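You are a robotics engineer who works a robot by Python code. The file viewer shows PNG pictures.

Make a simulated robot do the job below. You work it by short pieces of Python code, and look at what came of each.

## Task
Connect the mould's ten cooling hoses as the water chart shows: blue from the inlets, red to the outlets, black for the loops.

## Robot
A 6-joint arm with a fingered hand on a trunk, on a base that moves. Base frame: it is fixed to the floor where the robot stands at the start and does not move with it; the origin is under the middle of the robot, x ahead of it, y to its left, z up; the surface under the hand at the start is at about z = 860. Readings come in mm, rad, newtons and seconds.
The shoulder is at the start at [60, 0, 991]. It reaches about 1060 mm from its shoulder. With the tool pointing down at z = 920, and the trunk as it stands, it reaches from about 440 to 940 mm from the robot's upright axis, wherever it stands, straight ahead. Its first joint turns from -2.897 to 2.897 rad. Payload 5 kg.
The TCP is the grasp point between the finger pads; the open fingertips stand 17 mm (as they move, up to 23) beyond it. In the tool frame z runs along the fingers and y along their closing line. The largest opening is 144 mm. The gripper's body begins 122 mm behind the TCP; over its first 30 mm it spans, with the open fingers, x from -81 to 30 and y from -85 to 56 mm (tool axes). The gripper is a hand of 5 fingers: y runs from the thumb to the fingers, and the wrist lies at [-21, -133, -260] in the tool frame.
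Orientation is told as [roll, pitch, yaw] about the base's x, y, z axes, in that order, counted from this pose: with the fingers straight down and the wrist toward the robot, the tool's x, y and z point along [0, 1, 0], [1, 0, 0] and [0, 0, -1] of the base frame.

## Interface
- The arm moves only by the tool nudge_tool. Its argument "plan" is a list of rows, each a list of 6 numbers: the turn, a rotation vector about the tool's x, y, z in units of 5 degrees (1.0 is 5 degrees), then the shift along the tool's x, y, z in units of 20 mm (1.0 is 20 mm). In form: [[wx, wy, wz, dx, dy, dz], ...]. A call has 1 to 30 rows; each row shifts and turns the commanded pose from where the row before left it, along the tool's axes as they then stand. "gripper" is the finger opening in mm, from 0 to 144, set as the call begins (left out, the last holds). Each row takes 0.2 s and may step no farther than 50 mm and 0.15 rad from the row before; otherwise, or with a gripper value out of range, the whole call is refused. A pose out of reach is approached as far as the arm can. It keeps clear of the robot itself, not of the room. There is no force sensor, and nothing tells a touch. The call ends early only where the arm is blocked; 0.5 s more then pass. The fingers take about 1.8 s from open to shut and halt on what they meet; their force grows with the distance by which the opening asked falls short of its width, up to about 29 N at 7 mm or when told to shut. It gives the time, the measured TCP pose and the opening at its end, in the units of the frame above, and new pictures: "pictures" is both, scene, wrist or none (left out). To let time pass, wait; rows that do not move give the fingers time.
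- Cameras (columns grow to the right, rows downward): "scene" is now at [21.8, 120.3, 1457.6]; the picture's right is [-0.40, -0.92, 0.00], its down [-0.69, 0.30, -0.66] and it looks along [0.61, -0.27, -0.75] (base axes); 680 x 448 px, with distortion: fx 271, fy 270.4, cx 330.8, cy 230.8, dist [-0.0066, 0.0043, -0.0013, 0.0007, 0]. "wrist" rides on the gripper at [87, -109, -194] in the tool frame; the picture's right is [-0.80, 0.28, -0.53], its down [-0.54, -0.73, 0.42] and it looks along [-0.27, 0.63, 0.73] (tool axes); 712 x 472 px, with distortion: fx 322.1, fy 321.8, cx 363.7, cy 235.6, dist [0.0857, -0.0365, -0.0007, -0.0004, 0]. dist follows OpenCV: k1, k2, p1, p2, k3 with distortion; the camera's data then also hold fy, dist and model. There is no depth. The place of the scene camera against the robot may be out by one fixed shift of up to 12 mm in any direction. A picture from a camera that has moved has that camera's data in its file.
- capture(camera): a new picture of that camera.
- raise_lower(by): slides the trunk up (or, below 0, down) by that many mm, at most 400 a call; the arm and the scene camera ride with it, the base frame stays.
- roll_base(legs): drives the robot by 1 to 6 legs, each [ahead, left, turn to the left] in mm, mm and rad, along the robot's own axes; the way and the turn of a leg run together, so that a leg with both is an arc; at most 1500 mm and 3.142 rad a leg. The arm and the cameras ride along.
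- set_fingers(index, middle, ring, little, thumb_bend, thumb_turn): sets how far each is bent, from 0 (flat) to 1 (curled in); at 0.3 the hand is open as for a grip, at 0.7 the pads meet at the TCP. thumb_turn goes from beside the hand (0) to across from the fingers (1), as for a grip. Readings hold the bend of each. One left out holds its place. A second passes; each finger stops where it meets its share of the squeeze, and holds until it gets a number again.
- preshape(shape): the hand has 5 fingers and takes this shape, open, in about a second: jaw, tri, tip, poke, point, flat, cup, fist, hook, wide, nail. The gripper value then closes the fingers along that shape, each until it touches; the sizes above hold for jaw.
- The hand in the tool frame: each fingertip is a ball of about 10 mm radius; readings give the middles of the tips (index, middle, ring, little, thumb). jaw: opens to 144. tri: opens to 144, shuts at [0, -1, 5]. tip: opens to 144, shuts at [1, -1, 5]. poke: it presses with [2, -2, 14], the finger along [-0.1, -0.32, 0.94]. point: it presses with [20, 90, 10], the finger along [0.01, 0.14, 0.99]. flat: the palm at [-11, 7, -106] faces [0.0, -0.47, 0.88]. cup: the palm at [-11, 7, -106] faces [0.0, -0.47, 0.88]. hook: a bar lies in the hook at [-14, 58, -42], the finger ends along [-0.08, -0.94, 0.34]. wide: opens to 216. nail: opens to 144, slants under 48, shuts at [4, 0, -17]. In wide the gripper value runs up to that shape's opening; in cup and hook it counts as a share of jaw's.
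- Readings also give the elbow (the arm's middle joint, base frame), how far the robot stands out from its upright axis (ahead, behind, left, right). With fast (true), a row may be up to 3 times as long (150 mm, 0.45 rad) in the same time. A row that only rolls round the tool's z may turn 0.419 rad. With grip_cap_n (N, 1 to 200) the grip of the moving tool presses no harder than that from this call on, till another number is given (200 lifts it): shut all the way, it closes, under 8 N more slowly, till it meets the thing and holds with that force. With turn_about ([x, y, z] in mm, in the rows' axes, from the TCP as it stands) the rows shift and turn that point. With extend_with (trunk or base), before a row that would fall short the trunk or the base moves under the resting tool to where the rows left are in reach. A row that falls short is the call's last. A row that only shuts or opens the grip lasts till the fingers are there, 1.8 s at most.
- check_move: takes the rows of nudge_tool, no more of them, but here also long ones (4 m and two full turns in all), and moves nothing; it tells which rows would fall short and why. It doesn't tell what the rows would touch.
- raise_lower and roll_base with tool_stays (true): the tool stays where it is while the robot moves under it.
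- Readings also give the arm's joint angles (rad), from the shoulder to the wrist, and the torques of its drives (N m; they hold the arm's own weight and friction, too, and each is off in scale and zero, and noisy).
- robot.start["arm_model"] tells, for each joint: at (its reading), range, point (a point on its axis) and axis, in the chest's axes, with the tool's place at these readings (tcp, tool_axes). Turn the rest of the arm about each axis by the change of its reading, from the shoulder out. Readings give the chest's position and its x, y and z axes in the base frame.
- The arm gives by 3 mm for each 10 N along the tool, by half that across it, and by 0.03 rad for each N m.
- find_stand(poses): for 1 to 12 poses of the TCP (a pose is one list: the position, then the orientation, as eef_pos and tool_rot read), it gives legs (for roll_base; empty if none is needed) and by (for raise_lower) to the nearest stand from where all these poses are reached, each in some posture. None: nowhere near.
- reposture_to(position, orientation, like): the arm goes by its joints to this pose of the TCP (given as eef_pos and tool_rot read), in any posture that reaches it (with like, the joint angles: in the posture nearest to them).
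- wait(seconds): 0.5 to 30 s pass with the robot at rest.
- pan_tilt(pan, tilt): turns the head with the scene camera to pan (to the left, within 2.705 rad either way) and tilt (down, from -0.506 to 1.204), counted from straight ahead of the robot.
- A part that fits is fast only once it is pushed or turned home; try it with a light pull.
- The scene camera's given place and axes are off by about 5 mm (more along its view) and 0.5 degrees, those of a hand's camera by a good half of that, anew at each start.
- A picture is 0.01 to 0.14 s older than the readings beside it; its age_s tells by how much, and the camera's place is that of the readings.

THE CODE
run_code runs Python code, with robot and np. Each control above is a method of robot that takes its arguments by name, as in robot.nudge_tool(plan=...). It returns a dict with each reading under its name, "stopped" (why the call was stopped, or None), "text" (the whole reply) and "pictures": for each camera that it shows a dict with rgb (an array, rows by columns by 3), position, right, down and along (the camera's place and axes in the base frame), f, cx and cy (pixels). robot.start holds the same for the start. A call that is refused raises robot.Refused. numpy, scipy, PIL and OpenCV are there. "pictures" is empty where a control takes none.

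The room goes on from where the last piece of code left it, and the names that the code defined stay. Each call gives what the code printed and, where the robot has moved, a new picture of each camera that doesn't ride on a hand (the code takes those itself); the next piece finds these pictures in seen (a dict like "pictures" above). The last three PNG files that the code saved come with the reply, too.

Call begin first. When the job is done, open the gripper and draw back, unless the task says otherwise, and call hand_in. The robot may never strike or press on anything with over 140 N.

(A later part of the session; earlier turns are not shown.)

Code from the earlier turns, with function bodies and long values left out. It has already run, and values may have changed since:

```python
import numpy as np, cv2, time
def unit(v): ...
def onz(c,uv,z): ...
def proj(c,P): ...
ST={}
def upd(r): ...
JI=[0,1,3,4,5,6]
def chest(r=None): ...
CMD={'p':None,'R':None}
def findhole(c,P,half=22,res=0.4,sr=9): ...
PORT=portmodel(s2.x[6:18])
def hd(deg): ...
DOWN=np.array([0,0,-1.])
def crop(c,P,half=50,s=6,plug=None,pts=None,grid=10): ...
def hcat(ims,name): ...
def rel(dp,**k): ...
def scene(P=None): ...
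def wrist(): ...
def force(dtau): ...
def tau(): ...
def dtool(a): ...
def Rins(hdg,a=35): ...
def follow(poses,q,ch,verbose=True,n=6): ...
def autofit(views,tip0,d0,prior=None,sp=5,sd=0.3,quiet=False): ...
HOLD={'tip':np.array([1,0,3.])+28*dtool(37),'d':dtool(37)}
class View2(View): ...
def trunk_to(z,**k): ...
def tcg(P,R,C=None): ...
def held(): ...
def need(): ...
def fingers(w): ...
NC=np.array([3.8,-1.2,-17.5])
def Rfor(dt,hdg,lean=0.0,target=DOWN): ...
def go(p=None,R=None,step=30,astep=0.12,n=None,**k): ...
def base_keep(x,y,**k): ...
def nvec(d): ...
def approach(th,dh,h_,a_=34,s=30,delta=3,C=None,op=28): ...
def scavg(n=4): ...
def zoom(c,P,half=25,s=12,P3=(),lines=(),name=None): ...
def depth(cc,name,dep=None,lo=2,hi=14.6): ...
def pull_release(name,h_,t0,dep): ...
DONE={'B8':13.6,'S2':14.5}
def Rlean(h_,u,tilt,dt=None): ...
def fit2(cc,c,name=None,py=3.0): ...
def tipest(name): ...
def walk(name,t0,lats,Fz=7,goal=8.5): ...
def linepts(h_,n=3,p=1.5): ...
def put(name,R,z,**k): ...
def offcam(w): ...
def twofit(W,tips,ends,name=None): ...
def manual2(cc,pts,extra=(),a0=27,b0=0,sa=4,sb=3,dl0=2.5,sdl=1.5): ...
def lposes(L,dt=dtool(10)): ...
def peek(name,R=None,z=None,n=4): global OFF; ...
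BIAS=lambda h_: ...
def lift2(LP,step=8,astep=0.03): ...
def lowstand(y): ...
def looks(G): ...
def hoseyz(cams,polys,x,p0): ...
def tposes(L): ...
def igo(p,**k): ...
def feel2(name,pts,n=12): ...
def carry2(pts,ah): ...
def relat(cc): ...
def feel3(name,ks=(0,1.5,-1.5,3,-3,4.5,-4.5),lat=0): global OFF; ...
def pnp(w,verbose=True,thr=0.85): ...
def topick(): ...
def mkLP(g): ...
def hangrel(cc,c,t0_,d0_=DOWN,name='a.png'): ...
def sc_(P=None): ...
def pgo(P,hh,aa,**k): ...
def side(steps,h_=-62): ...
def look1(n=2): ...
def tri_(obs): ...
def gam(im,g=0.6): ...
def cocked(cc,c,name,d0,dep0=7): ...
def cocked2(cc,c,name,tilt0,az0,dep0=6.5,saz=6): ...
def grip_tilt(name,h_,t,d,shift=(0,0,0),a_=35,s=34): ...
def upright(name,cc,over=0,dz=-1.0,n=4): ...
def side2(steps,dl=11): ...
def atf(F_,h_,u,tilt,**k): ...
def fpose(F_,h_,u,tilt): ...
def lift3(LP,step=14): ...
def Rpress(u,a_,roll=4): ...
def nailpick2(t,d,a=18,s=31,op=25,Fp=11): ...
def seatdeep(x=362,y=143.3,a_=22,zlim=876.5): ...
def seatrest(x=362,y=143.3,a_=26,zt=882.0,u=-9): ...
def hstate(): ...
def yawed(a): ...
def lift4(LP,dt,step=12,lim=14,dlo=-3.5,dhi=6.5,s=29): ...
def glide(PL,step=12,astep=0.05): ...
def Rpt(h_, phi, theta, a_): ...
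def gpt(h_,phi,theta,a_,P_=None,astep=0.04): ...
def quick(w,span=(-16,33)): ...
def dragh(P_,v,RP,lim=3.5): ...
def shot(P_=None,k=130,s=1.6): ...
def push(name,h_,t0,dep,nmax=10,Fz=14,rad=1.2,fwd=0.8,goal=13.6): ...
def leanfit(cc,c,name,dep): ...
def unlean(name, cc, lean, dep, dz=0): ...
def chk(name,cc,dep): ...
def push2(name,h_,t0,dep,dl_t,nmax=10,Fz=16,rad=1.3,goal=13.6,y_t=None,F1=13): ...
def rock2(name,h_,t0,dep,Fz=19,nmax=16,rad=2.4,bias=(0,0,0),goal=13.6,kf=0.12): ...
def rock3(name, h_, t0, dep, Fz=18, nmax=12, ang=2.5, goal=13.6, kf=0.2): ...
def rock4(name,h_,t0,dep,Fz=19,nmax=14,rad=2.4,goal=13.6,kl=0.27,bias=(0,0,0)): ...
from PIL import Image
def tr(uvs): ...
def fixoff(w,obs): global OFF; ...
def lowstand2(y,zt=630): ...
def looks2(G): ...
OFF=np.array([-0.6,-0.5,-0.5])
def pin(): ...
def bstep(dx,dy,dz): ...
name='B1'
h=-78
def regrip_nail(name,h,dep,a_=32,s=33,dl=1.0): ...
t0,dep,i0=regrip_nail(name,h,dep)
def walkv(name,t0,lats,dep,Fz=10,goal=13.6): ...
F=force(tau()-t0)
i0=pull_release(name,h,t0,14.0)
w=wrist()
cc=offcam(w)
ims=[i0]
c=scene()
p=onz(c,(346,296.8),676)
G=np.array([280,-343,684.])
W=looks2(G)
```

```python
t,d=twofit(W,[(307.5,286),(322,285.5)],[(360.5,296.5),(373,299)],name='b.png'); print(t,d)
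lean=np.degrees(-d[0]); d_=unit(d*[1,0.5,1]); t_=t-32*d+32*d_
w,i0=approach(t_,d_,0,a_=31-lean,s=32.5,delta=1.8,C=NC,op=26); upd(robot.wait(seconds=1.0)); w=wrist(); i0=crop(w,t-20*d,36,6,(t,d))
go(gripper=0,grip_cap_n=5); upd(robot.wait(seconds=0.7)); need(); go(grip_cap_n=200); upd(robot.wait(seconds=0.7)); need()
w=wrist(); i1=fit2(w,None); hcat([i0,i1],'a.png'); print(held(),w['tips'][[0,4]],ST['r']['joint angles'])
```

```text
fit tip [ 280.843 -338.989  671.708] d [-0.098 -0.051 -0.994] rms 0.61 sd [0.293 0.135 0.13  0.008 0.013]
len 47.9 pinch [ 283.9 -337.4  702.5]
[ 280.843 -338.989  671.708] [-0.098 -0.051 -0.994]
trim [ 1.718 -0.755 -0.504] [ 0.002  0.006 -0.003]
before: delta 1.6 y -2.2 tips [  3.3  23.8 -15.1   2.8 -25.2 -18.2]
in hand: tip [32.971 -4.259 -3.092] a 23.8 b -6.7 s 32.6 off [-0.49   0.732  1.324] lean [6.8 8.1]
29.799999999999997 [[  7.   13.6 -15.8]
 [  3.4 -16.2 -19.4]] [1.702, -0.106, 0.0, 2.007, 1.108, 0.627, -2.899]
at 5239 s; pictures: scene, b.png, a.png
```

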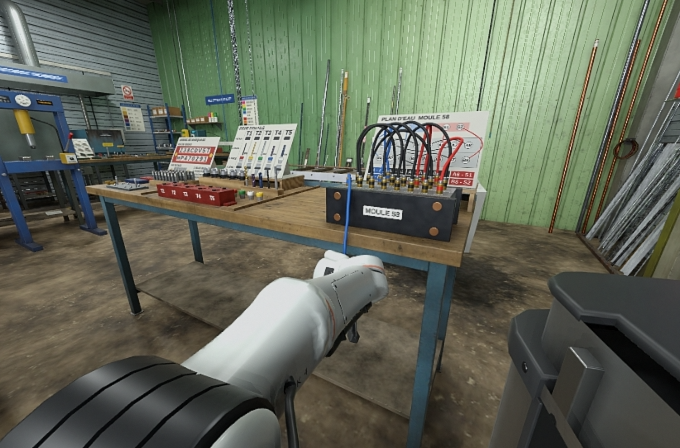

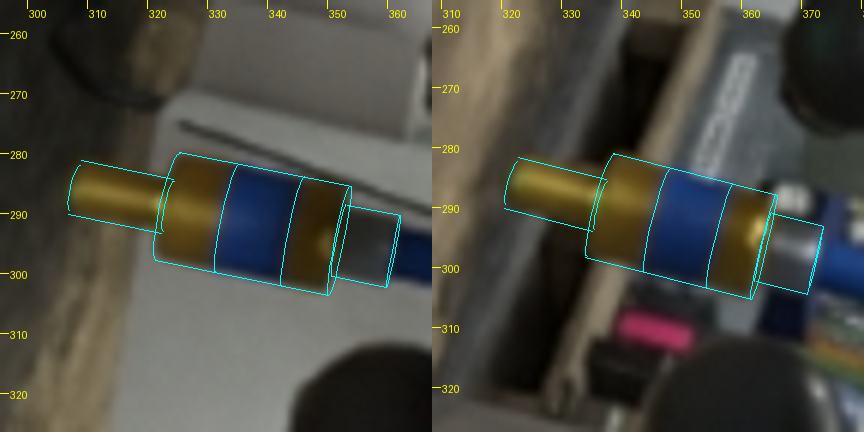

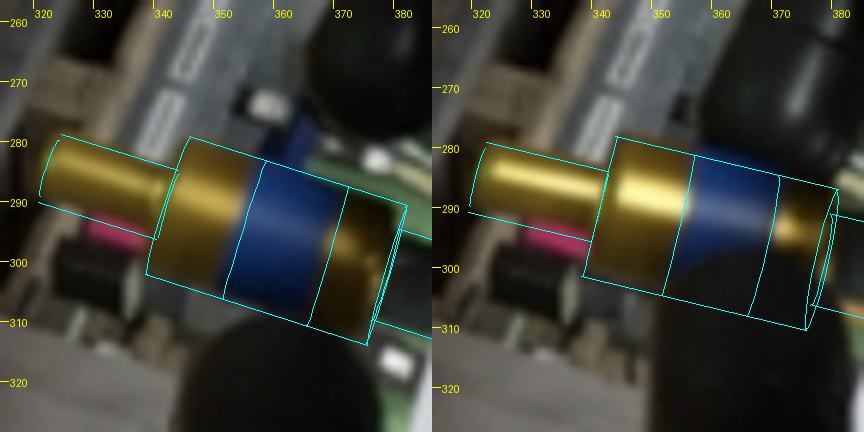

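```python
pts=[([255,-333,730],0),([232,-328,800],-2),([228,-320,880],-8),([235,-308,940],-18)]
PL=[(tcg(P,Rfor(dtool(31),hh),NC),Rfor(dtool(31),hh)) for P,hh in pts]
o=follow(PL,np.array(ST['r']['joint angles']),chest())
assert max(x[3] for x in o)<0.01
carry2(pts,31)
trunk_to(775,tool_stays=True); need()
dt=dtool(26)
PL=lposes([([270,-290,1010],5,-32,-40),([320,-262,1080],10,-52,-60)],dt)
o=follow(PL,np.array(ST['r']['joint angles']),chest())
assert min(x[0][JI][2] for x in o)>0.6 and min(x[1] for x in o)>0.08
glide(PL)
r=base_keep(-205,-480,tool_stays=True); need(); print(ST['p'],ST['r']['robot x, y, heading'],ST['r']['joint angles'])
w=wrist(); c=scene(); t=w['p']+w['R']@HOLD['tip']; d=w['R']@HOLD['d']
hcat([zoom(c,[380,-280,1060],60,6,[]),crop(w,t-20*d,36,8,(t,d))],'a.png'); Image.fromarray(w['rgb']).save('b.png')
```

```text
[ 272. -332.  724.] [ 1.69 -0.19  2.03  1.03  0.64 -2.78] sv 0.31 lim 0.12 err 0.000 elbow [-341. -529.  948.] wr [  60. -465.  877.]
[ 249. -327.  794.] [ 1.64 -0.28  1.94  0.73  0.66 -2.42] sv 0.31 lim 0.28 err 0.000 elbow [-371. -536.  944.] wr [  32. -453.  947.]
[ 245. -321.  874.] [ 1.55 -0.28  1.75  0.29  0.69 -1.92] sv 0.31 lim 0.65 err 0.000 elbow [-370. -542.  944.] wr [  16. -424. 1027.]
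[ 251. -312.  934.] [ 1.41 -0.21  1.53 -0.25  0.78 -1.38] sv 0.31 lim 0.85 err 0.000 elbow [-342. -539.  947.] wr [   9. -373. 1087.]
sep 29.2 [1.405, -0.213, 0.0, 1.536, -0.246, 0.777, -1.384]
[ 285. -298. 1004.] [ 1.27 -0.11  1.71 -0.93  0.64 -0.51] sv 0.15 lim 0.57 err 0.000 elbow [-312. -523. 1129.] wr [  34. -300. 1155.]
[ 331. -274. 1073.] [ 1.19  0.28  1.05 -1.18  1.25 -0.55] sv 0.36 lim 0.94 err 0.000 elbow [-206. -441. 1103.] wr [ 101. -202. 1239.]
15 rows, sep 29.2
[ 328.7 -274.4 1072.7] [-211.6, -478.4, 1.847] [1.244, -0.12, 0.0, 1.51, -1.136, 1.154, -0.513]
at 5255 s; pictures: scene, a.png, b.png
```

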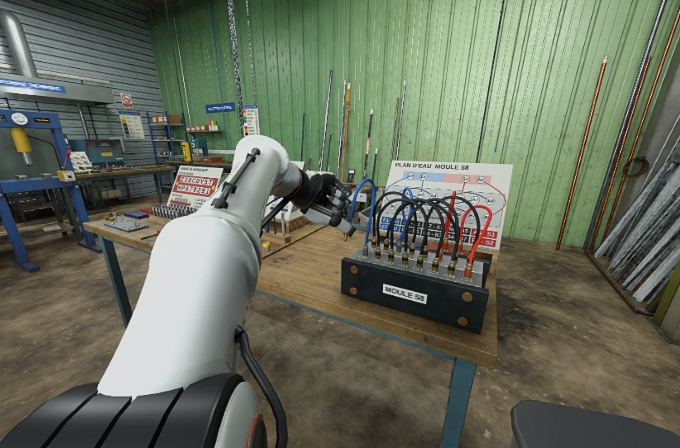

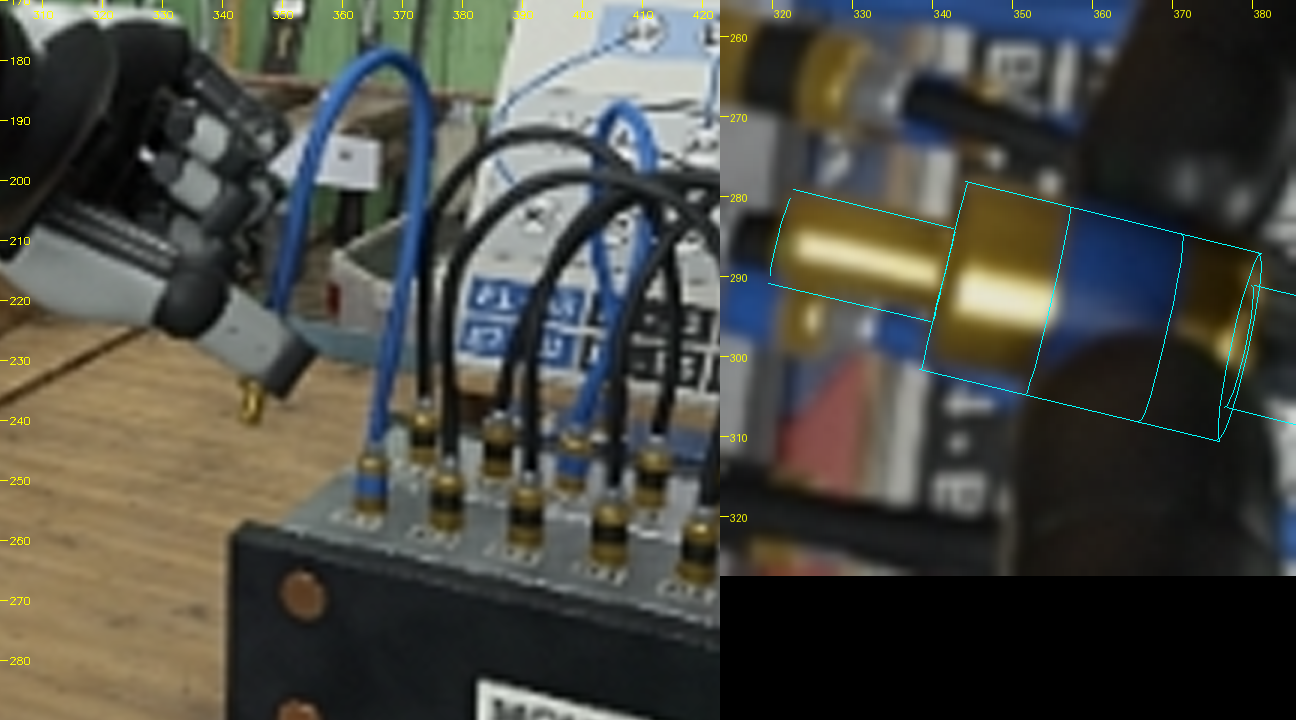

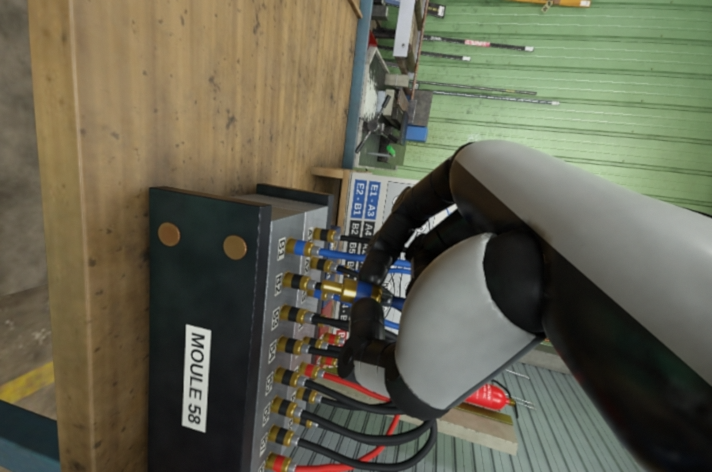

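```python
def gl(L,dt):
    PL=lposes(L,dt); o=follow(PL,np.array(ST['r']['joint angles']),chest())
    assert min(x[0][JI][2] for x in o)>0.5 and max(x[3] for x in o)<0.01
    glide(PL,step=10)
dt=unit(dtool(25)+[0,-0.06,0])
gl([([345,-185,1060],3,-62,-60)],dt)
base_keep(-150,-410,tool_stays=True); need()
gl([([400,-135,1055],0,-70,-60)],dt)
base_keep(-75,-385,tool_stays=True); need()
gl([([480,-135,1055],0,-78,-60)],dt)
w=wrist(); c=scene(); t=w['p']+w['R']@HOLD['tip']; d=w['R']@HOLD['d']
hcat([zoom(c,[470,-220,1060],70,5,[]),crop(w,t-20*d,36,8,(t,d))],'a.png'); Image.fromarray(w['rgb']).save('b.png')
```

```text
[ 354. -200. 1055.] [ 1.05  0.17  1.31 -1.6   1.47 -0.29] sv 0.48 lim 1.08 err 0.000 elbow [-154. -354. 1115.] wr [ 130.  -65. 1188.]
9 rows, sep 29.2
[ 407. -151. 1051.] [ 1.06  0.22  1.29 -1.73  1.63 -0.29] sv 0.47 lim 1.00 err 0.000 elbow [ -85. -270. 1111.] wr [ 202.   20. 1172.]
8 rows, sep 29.2
[ 485. -152. 1051.] [ 1.09  0.29  1.2  -1.8   1.77 -0.34] sv 0.43 lim 1.06 err 0.000 elbow [  10. -233. 1101.] wr [ 305.   46. 1172.]
8 rows, sep 29.2
at 5267 s; pictures: scene, a.png, b.png
```

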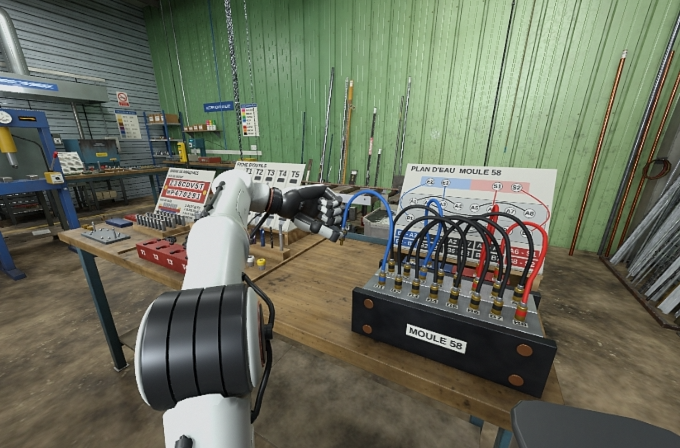

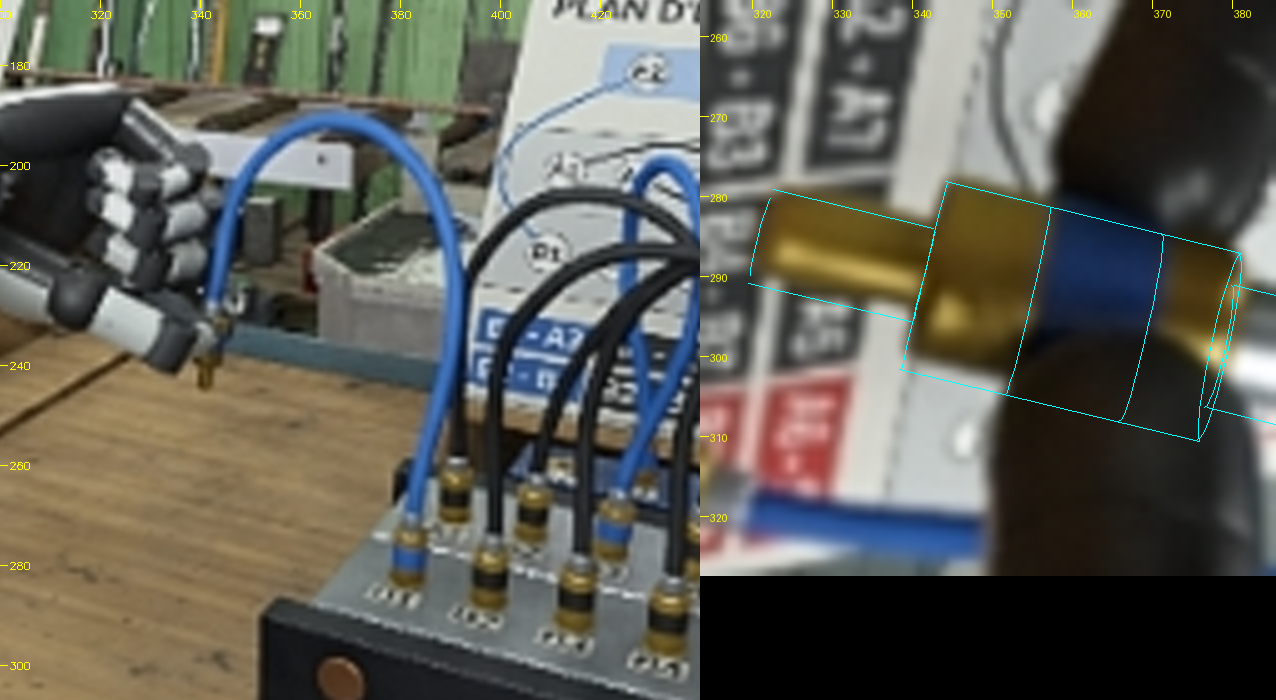

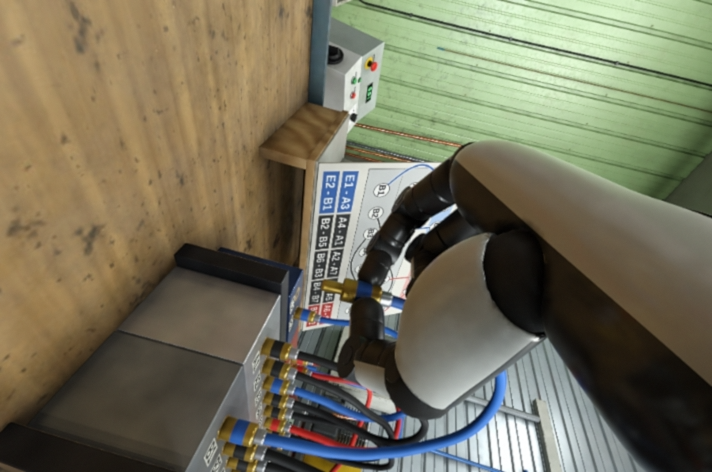

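```python
name='E2'; h=-80
gl([([520,-160,1060],0,-80,-60)],dt)
base_keep(-55,-445,tool_stays=True); need()
gl([([570,-215,1065],0,-80,-60),([586,-270,1055],0,-80,-60)],dt)
upd(robot.wait(seconds=0.6)); w=wrist(); cc=offcam(w); c=scavg(4); t=cc['p']+cc['R']@HOLD['tip']; d=cc['R']@HOLD['d']
hcat([crop(cc,t-20*d,36,8,(t,d)),zoom(c,t-5*d,24,12,[PORT[name],t,t-14*d,t-49*d])],'a.png'); 
hcat([zoom(cc,PORT[name],22,12,[PORT[name]]),Image.fromarray(w['rgb'])],'b.png'); print(proj(cc,PORT[name]),[proj(c,t-s*d) for s in (4,45)],proj(c,PORT[name]))
print(findhole(cc,PORT[name],half=22,sr=8,res=0.4))
```

```text
[ 524. -177. 1056.] [ 1.17  0.37  1.08 -1.77  1.73 -0.38] sv 0.40 lim 1.04 err 0.000 elbow [  38. -225. 1089.] wr [ 352.   27. 1177.]
5 rows, sep 29.2
[ 574. -232. 1061.] [ 1.2   0.48  0.91 -1.76  1.72 -0.44] sv 0.33 lim 0.87 err 0.000 elbow [  86. -268. 1069.] wr [ 402.  -28. 1182.]
[ 590. -287. 1051.] [ 1.29  0.4   1.05 -1.69  1.58 -0.36] sv 0.34 lim 0.90 err 0.000 elbow [  76. -296. 1084.] wr [ 418.  -83. 1172.]
14 rows, sep 30.7
[254.103 289.961] [array([379.142, 238.045]), array([380.48 , 223.787])] [389.168 257.772]
(array([252.691, 291.028]), np.float32(0.8782401))
at 5275 s; pictures: scene, a.png, b.png
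```

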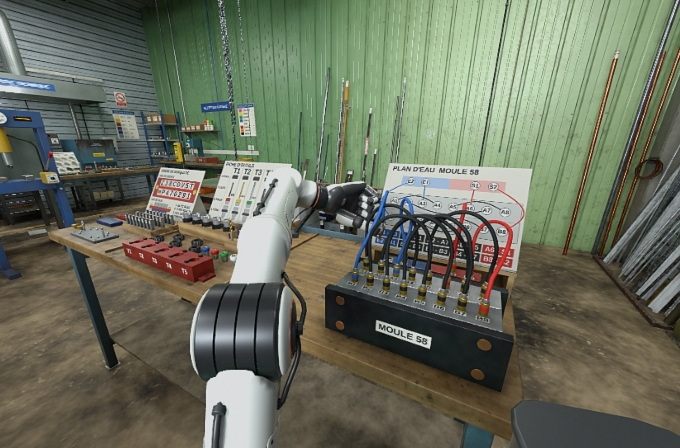

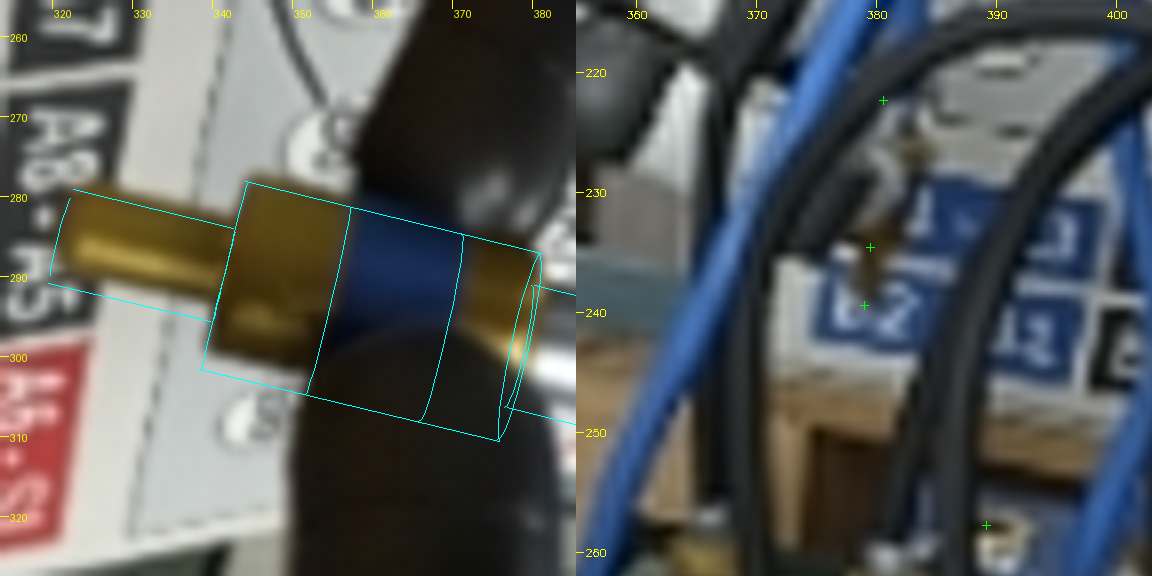

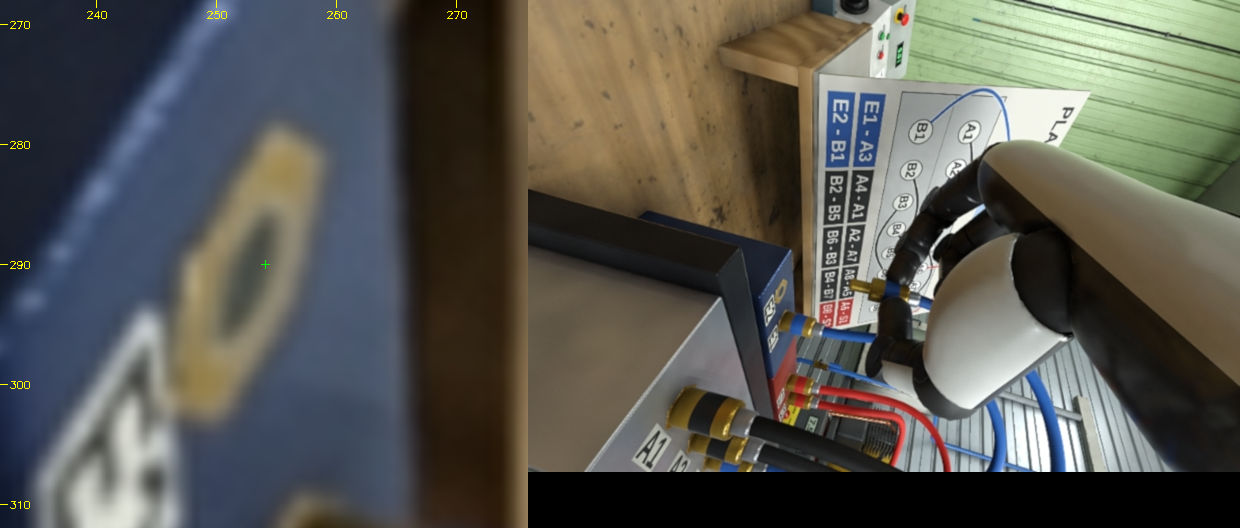

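```python
fixoff(w,[('E2',(252.7,291.0))]); cc=offcam(w)
t,d=manual2(cc,[(0,(321.8,283.2)),(14.2,(341.5,288.4))],[(c,4,379.4)],a0=25,b0=-4,dl0=1.5)
R=Rlean(h,0,0); go(PORT[name]+[0,6,28]-R@HOLD['tip']-OFF,R,step=10,astep=0.04); need()
t0=tau(); put(name,R,9); print(force(tau()-t0).round(1)); upd(robot.wait(seconds=0.6)); cc,c=peek(name); w=wrist()
hcat([zoom(cc,PORT[name]+[0,0,10],32,12,[PORT[name]]),Image.fromarray(w['rgb'])],'b.png'); print(cc['position'],proj(cc,PORT[name]),w['tips'][[0,4]])
```

```text
OFF [ 0.684  0.627 -0.079]
a,b,s,delta,y [25.3 -3.8 33.   1.1 -0.2]
[-0.6 -0.   0.8]
pnp: too few []
tip-port [-0.5 -0.2  9.4] lean [-0.   0.2] px [321.6 283.1] [341.7 288.5] scene col [np.float64(389.5), np.float64(390.5)] port col 389.1
[ 454.544 -124.597 1005.486] [308.555 278.769] [[  7.2  14.5 -16.6]
 [  3.4 -16.2 -19.4]]
at 5277 s; pictures: scene, a.png, b.png
```

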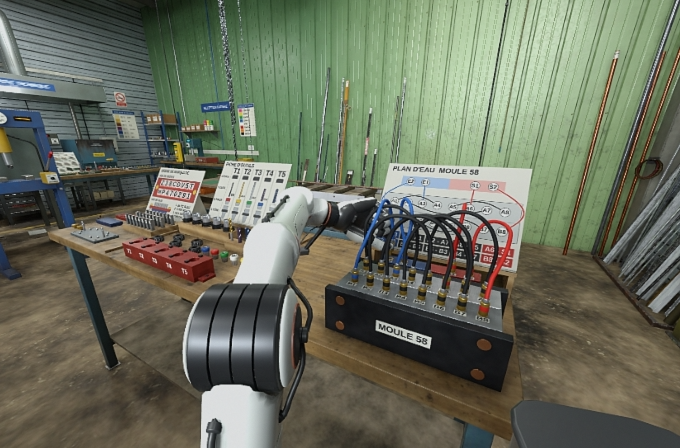

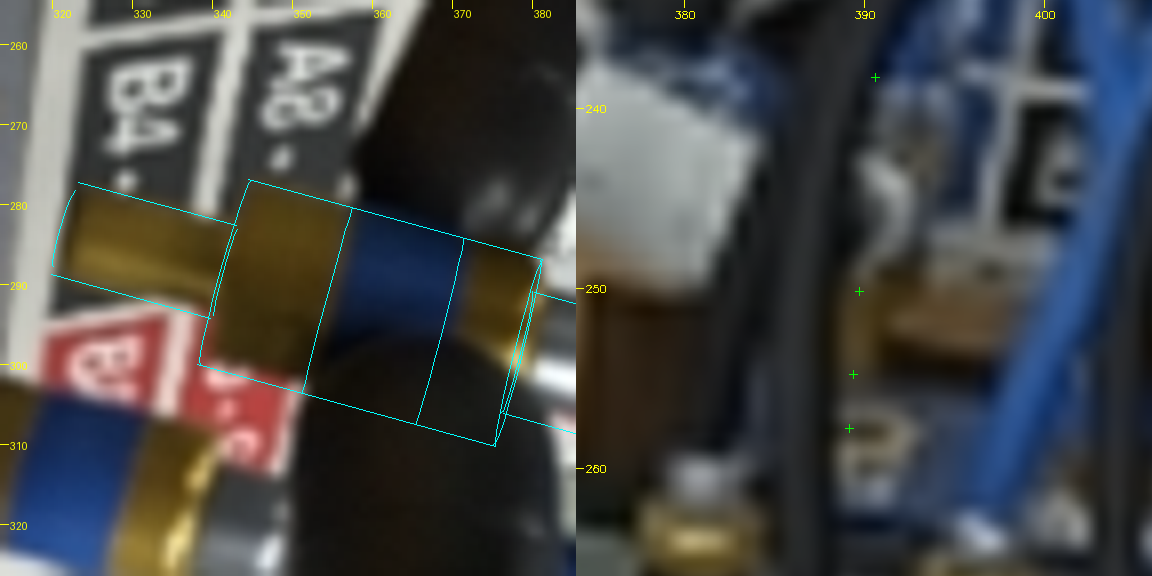

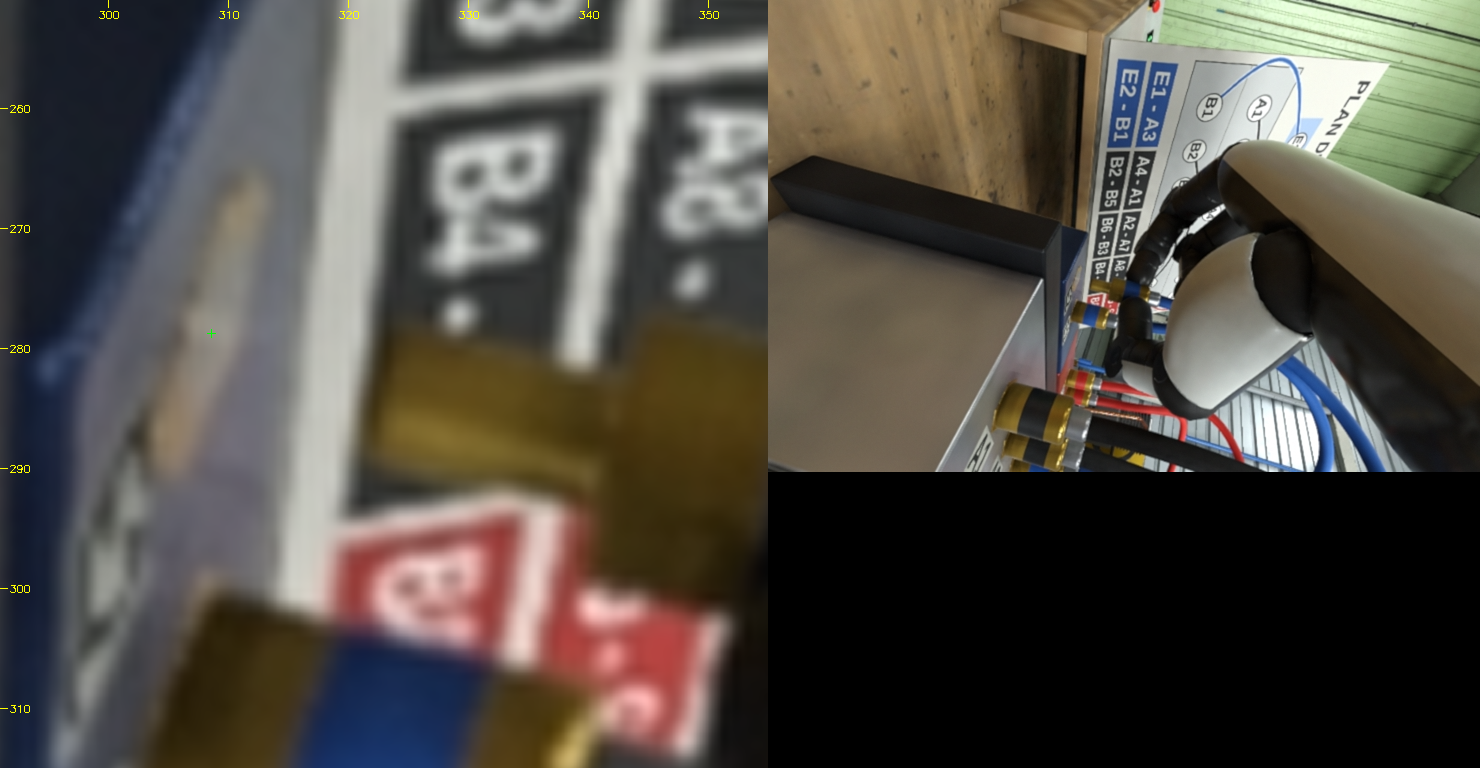

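```python
fixoff(w,[('E2',(308.3,278.0))]); cc=offcam(w)
t,d=manual2(cc,[(0,(322.2,284.0)),(14.2,(341.7,288.8))],[(c,4,389.6)],a0=25.3,b0=-4,dl0=1.3)
print(t-PORT[name],np.degrees(-d[:2]))
put(name,Rlean(h,0,0),6)
t0=feel2(name,linepts(h),8)
cc,c=peek(name)
```

```text
OFF [0.358 0.321 0.225]
a,b,s,delta,y [26.3 -4.3 32.7  0.9 -0.3]
[-1.045 -0.926  9.983] [0.253 1.209]
touch [-2.2  0.6  3.6] [-0.4  0.3 -3.5] mean xy [-0.5  0.3]
pnp: too few []
tip-port [-0.4  0.3 -3.5] lean [0.2 0.1] px [321.9 283.8] [342. 289.] scene col [np.float64(389.0), np.float64(390.1)] port col 389.2
at 5282 s; pictures: scene, a.png
```

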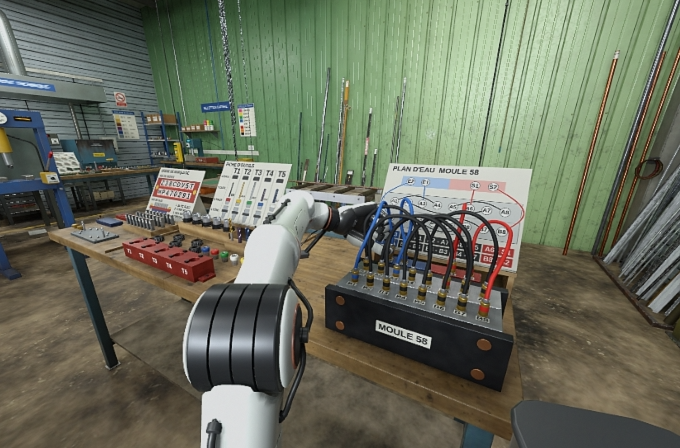

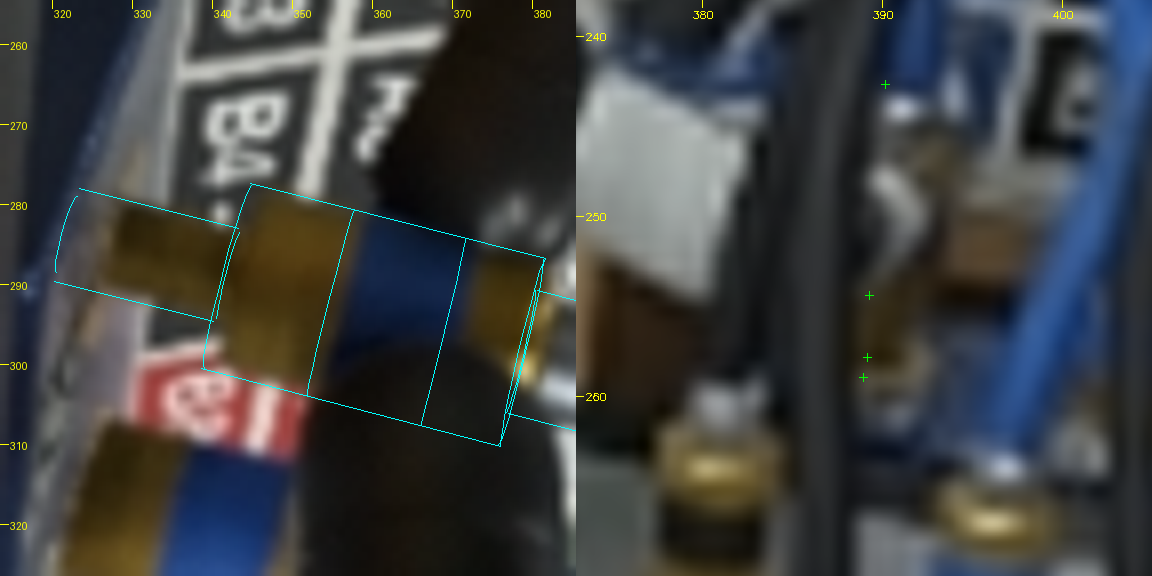

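```python
F,cc=walk(name,t0,[(0,0),(0,0),(-0.5,0.5),(-1,0.5)],Fz=7,goal=6.5)
G=CMD['p']+CMD['R']@NC; Rt=Rfor(unit(dtool(32)+[0,-0.02,0]),h)
assert tipest(name)[1][2]<-3.5
go(tcg(G,Rt,NC),Rt,astep=0.02); print(force(tau()-t0).round(1),held()); upd(robot.wait(seconds=0.5))
w=wrist(); cc=offcam(w); dep,t,d=depth(cc,name,5.5); print(dep)
HOLD['tip']=cc['R'].T@(PORT[name]+[0,0,-dep]-cc['p']); HOLD['d']=cc['R'].T@DOWN
g=cc['R'].T@(PORT[name]+[0,0,25]-cc['p'])-NC; print('delta',g@nvec(HOLD['d']),g); P=PORT[name]
hcat([crop(cc,t-20*d,36,8,(t,d)),zoom(cc,P+[0,0,15],36,8,[P,P+[0,0,7],P+[0,0,33]])],'a.png')
```

```text
[0 0] F [-2.   1.2  4.9] tip [ 0.  -0.2 -4.6] sep 28.0
[0 0] F [-2.1  0.4  5.7] tip [-0.  -0.1 -4.9] sep 28.0
[-0.5  0.5] F [-2.5  0.5  6. ] tip [ 0.2  0.5 -5.4] sep 27.6
[-1.   0.5] F [0.1 0.8 6.4] tip [ 0.1  0.8 -6.4] sep 27.6
[1.6 0.6 5. ] 28.8
5.186514359641706
delta 0.3543652656349526 [0.225 0.442 0.55 ]
at 5286 s; pictures: scene, a.png
```

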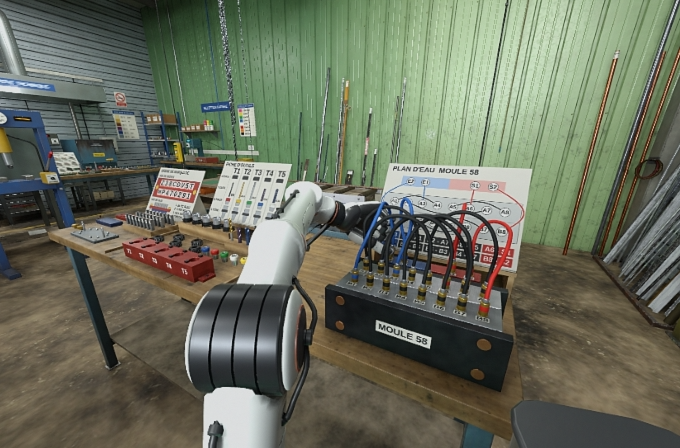

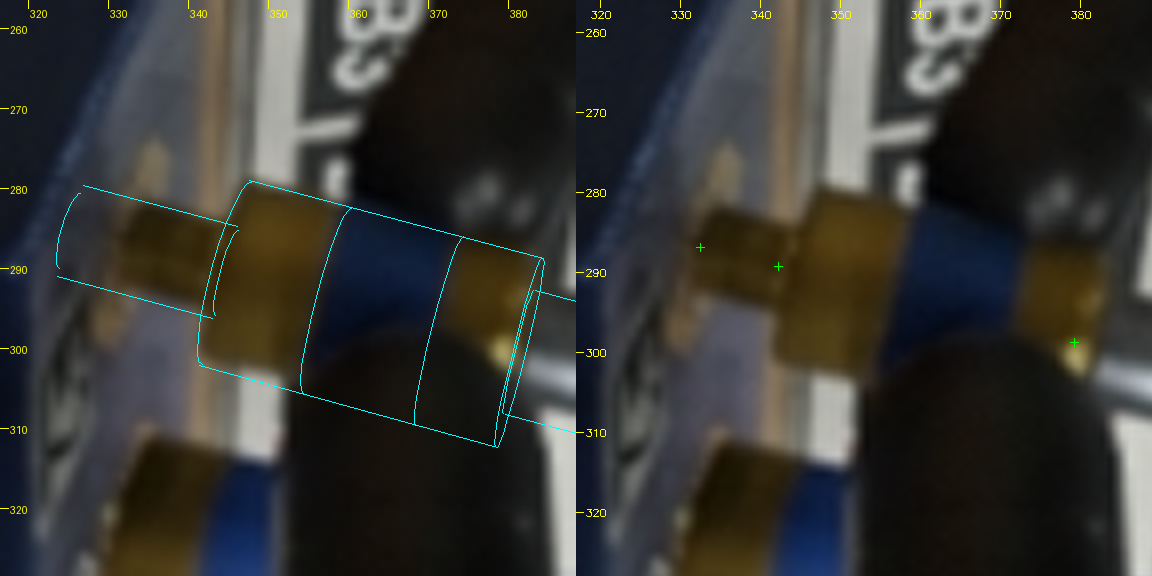

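```python
dep,F,cc,t,d=push2(name,h,t0,dep,2.2,y_t=0.0,rad=1.8,nmax=12,F1=12,Fz=17)
print(np.degrees(-d[:2]))
hcat([crop(cc,t-20*d,36,8,(t,d)),zoom(cc,P+[0,0,15],36,8,[P,P+[0,0,7],P+[0,0,33]])],'a.png')
```

```text
E2 [ 3 -1  7] 6.2/6.0 d2.3 y1.3 s28.8 | [ 1 -1  8] 7.0/7.4 d4.2 y0.5 s28.3 | [ 1  1 10] 6.8/7.8 d2.5 y1.3 s28.3 | [ 4  2 11] 8.0/8.9 d2.7 y2.6 s28.6 | [ 0  3 10] 6.9/7.7 d2.0 y1.4 s28.3 | [ 1  5 12] 7.2/8.2 d1.5 y2.0 s28.3 | [ 3  2 12] 6.8/7.9 d2.0 y2.3 s30.7 | [-3  2 11] 7.8/8.8 d1.8 y1.0 s29.0 | [ 0  1 12] 8.0/9.1 d2.2 y1.1 s29.1 | [ 1  0 13] 8.7/10.1 d3.3 y1.4 s28.0 | [ 2  2 16] 8.6/10.5 d3.2 y2.4 s28.0 | [ 2  4 17] 8.4/10.5 d2.1 y2.4 s30.1
[-1.623 -0.518]
at 5292 s; pictures: scene, a.png
```

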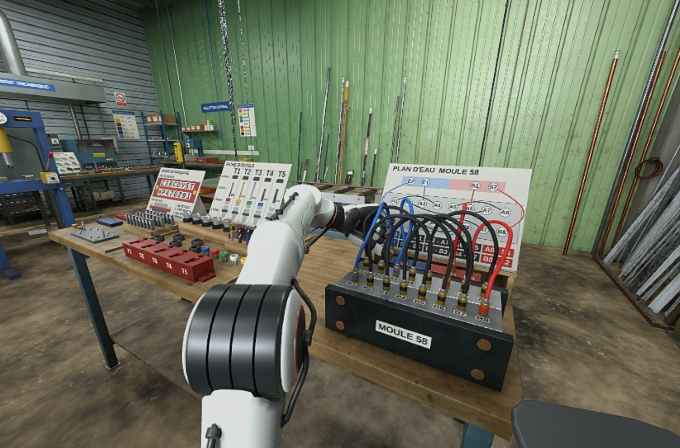

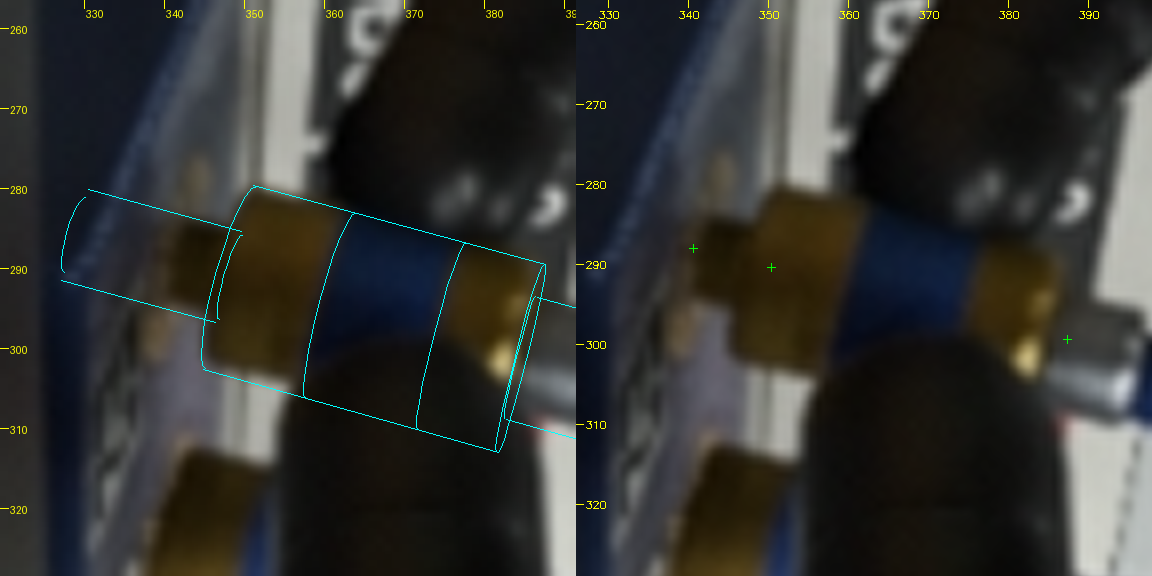

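```python
dep,F,cc,t,d=walkv(name,t0,[(0,1.5),(0,3),(-1,3),(-1,4.5),(0.5,4.5),(-2,4),(-1,3),(1.5,3),(-1,4)],dep,Fz=17)
hcat([crop(cc,t-20*d,36,8,(t,d)),zoom(cc,P+[0,0,15],36,8,[P,P+[0,0,7],P+[0,0,33]])],'a.png')
```

```text
[0.  1.5] F [ 2.7  2.  16.7] dep 8.8 NC [-2.6  2.1 19.9] sep 30.1
[0 3] F [ 2.5  0.3 16.1] dep 9.2 NC [-3.   3.9 19.6] sep 30.4
[-1  3] F [ 4.7  0.3 16.3] dep 9.3 NC [-3.3  4.3 19.3] sep 30.4
[-1.   4.5] F [ 5.1 -0.2 13.4] dep 12.3 NC [-3.4  4.1 16.4] sep 28.9
[0.5 4.5] F [-1.4  0.1 14.3] dep 13.5 NC [-2.8  4.6 15.2] sep 29.1
[-2  4] F [ 5.8  0.7 16.4] dep 13.4 NC [-3.1  4.5 15.3] sep 29.1
[-1  3] F [ 1.6  2.1 17.3] dep 13.4 NC [-3.   4.4 15.1] sep 29.1
[1.5 3. ] F [-3.6  1.1 17.1] dep 13.5 NC [-2.4  4.  14.9] sep 29.1
[-1  4] F [ 3.2  0.5 17.1] dep 13.8 NC [-2.9  3.8 14.6] sep 29.1
at 5295 s; pictures: scene, a.png
```

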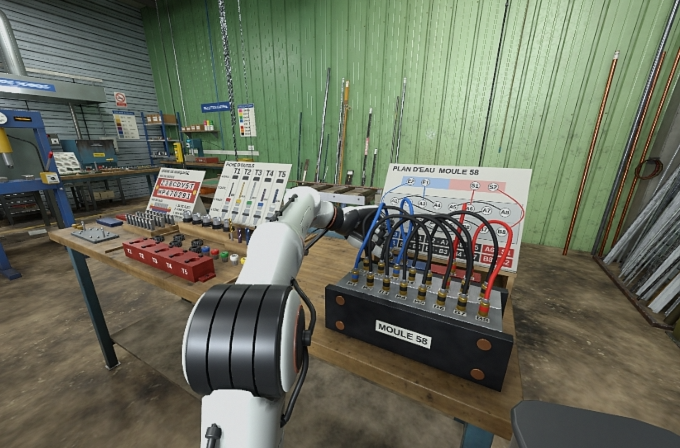

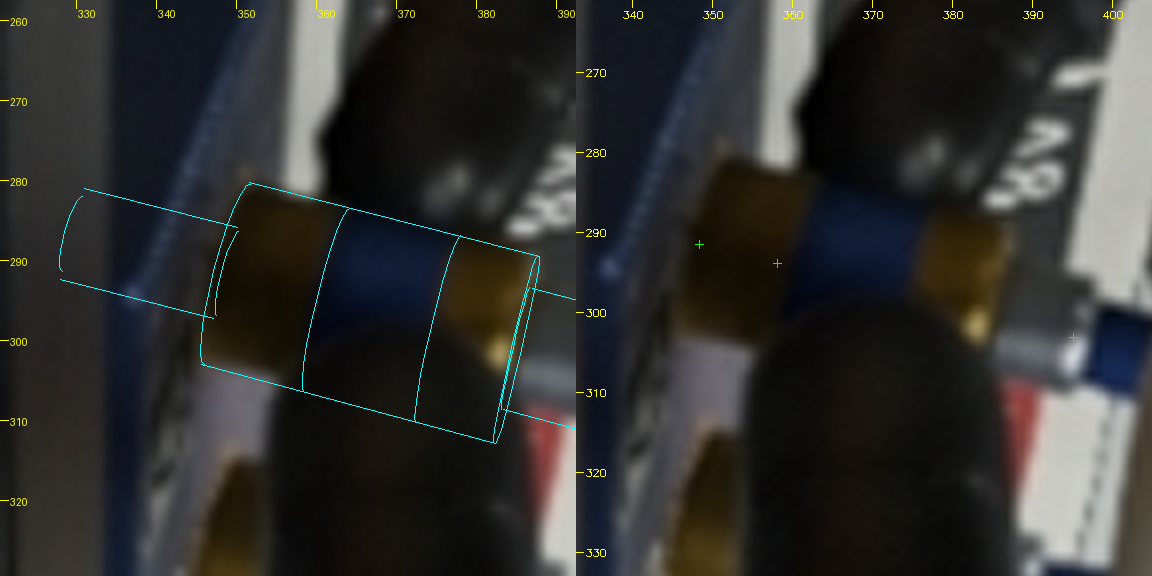

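```python
F=force(tau()-t0); rel([0.8,0,F[2]*0.5],n=2)
i0=pull_release(name,h,t0,14.0)
rel(-45*hd(h)+[0,0,20],step=10); upd(robot.wait(seconds=0.6))
w=wrist(); cc=offcam(w); Image.fromarray(w['rgb']).save('b.png')
ims=[i0]
for nm in ['E2','E1']:
    dep,t,d=depth(cc,nm,13.5); print(nm,dep); ims.append(crop(cc,t-22*d,32,7,(t,d)))
hcat(ims,'a.png')
```

```text
pull [ 1.8  1.8 -7. ] depth 12.3
E2 free: depth 12.7
E2 13.687283428147794
E1 13.878858072531102
at 5303 s; pictures: scene, b.png, a.png
```

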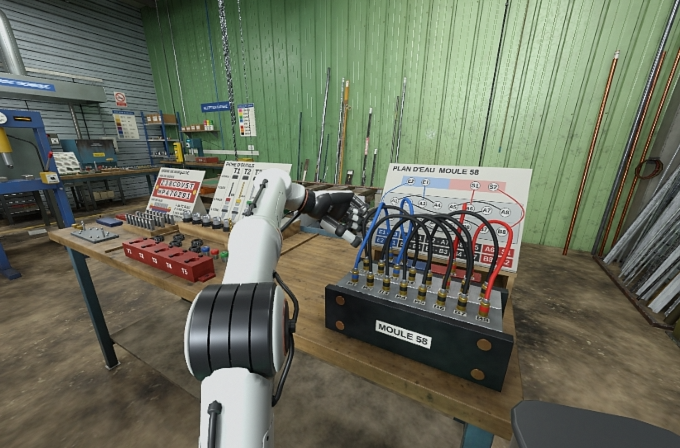

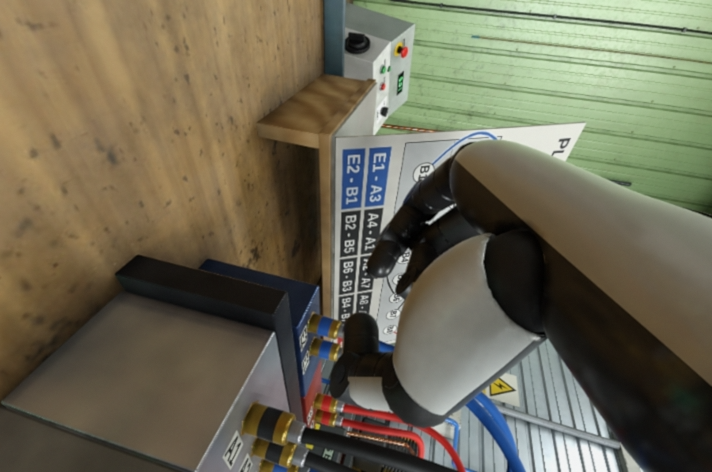

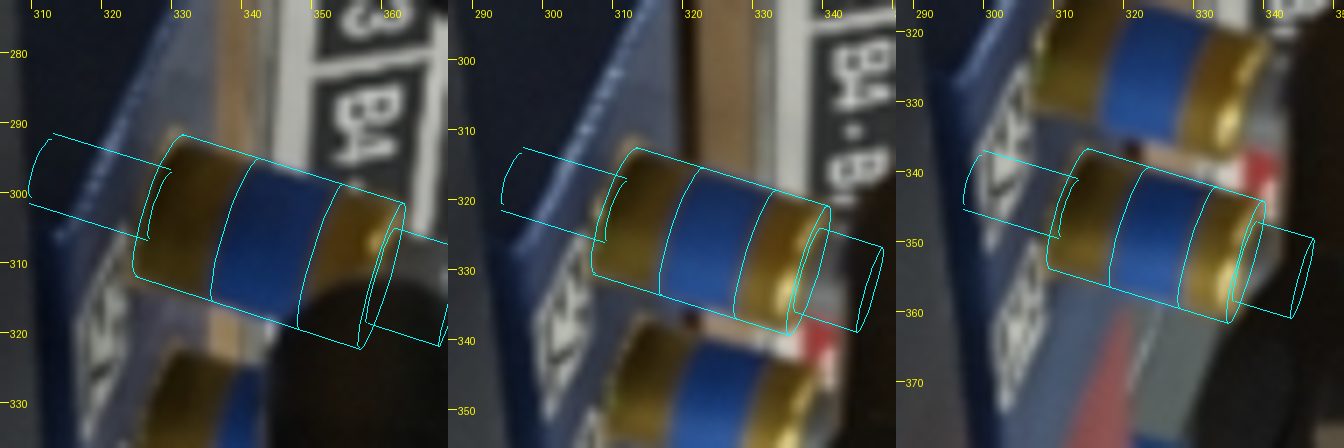

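```python
def reld(w,names,show=True):
    """depth of several plugs in one picture, with one shared camera offset"""
    def one(cc,nm):
        P=PORT[nm]; t,d=P+[0,0,-14.0],DOWN
        def prior(t,d): return np.r_[(t[:2]-P[:2])/1.0,d[:2]/0.004]
        for i in range(3):
            V=[View2(cc,t,d,smax=42,sig=1.2,pad=3).setup(fingers(cc))]; t,d=autofit(V,t,d,prior,quiet=True)
        return t,d
    cc=offcam(w); res={}; ims=[]
    for nm in names:
        try: t,d=one(cc,nm)
        except Exception as e: continue
        v=unit(PORT[nm]-cc['position']); e=t-(PORT[nm]+[0,0,-14.2]); vh=unit(v*[1,1,0])
        res[nm]=14.2-(e[2]-(e@vh)*v[2]/np.linalg.norm(v[:2])); ims.append(crop(cc,t-24*d,24,5,(t,d)))
    return res,ims
rows=[]; p0=CMD['p'].copy()
for dp in ([0,0,0],[-12,5,8],[-25,15,25],[-10,25,-5]):
    go(p0+np.array(dp),step=8); upd(robot.wait(seconds=0.7)); w=wrist()
    r,ims=reld(w,['E2','E1','A1','S1']); print({k:round(float(v),2) for k,v in r.items()}); rows.append(np.array(hcat(ims)))
W_=max(r.shape[1] for r in rows); Image.fromarray(np.vstack([np.pad(r,((0,0),(0,W_-r.shape[1]),(0,0))) for r in rows])).save('a.png')
```

```text
{'E2': 14.04, 'E1': 13.94, 'A1': 13.84, 'S1': 13.11}
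Traceback (most recent call last):
  File "code629", line 19, in <module>
    r,ims=reld(w,['E2','E1','A1','S1']); print({k:round(float(v),2) for k,v in r.items()}); rows.append(np.array(hcat(ims)))
                                                                                                                 ~~~~^^^^^
TypeError: hcat() missing 1 required positional argument: 'name'
at 5304 s; pictures: scene
```

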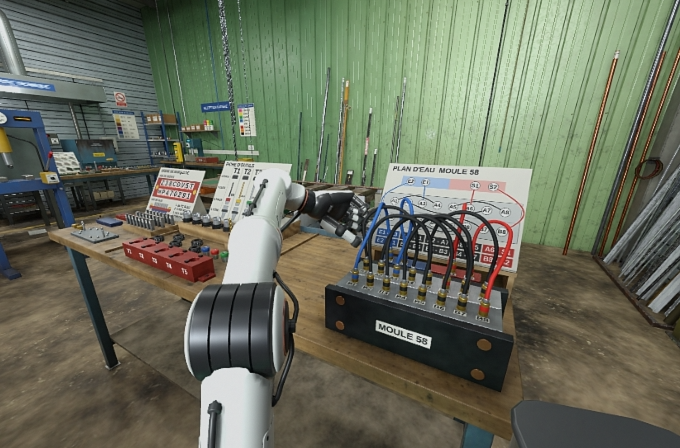

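```python
def sheet(rows,name='a.png'):
    rows=[np.array(r) for r in rows]; W_=max(r.shape[1] for r in rows); Image.fromarray(np.vstack([np.pad(r,((0,0),(0,W_-r.shape[1]),(0,0))) for r in rows])).save(name)
rows=[]
for dp in ([0,0,0],[-12,5,8],[-25,15,25],[-10,25,-5]):
    go(p0+np.array(dp),step=8); upd(robot.wait(seconds=0.7)); w=wrist()
    r,ims=reld(w,['E2','E1','A1','S1','S2']); print({k:round(float(v),2) for k,v in r.items()}); rows.append(hcat(ims,None))
sheet(rows)
```

```text
{'E2': 14.06, 'E1': 13.97, 'A1': 13.88, 'S1': 13.15, 'S2': 13.6}
{'E2': 13.15, 'E1': 12.99, 'A1': 12.96, 'S1': 12.3, 'S2': 13.08}
{'E2': 13.78, 'E1': 13.66, 'A1': 13.69, 'S1': 13.54, 'S2': 11.03}
{'E2': 13.63, 'E1': 13.37, 'A1': 13.28, 'S1': 12.37, 'S2': 13.08}
at 5310 s; pictures: scene, a.png
```

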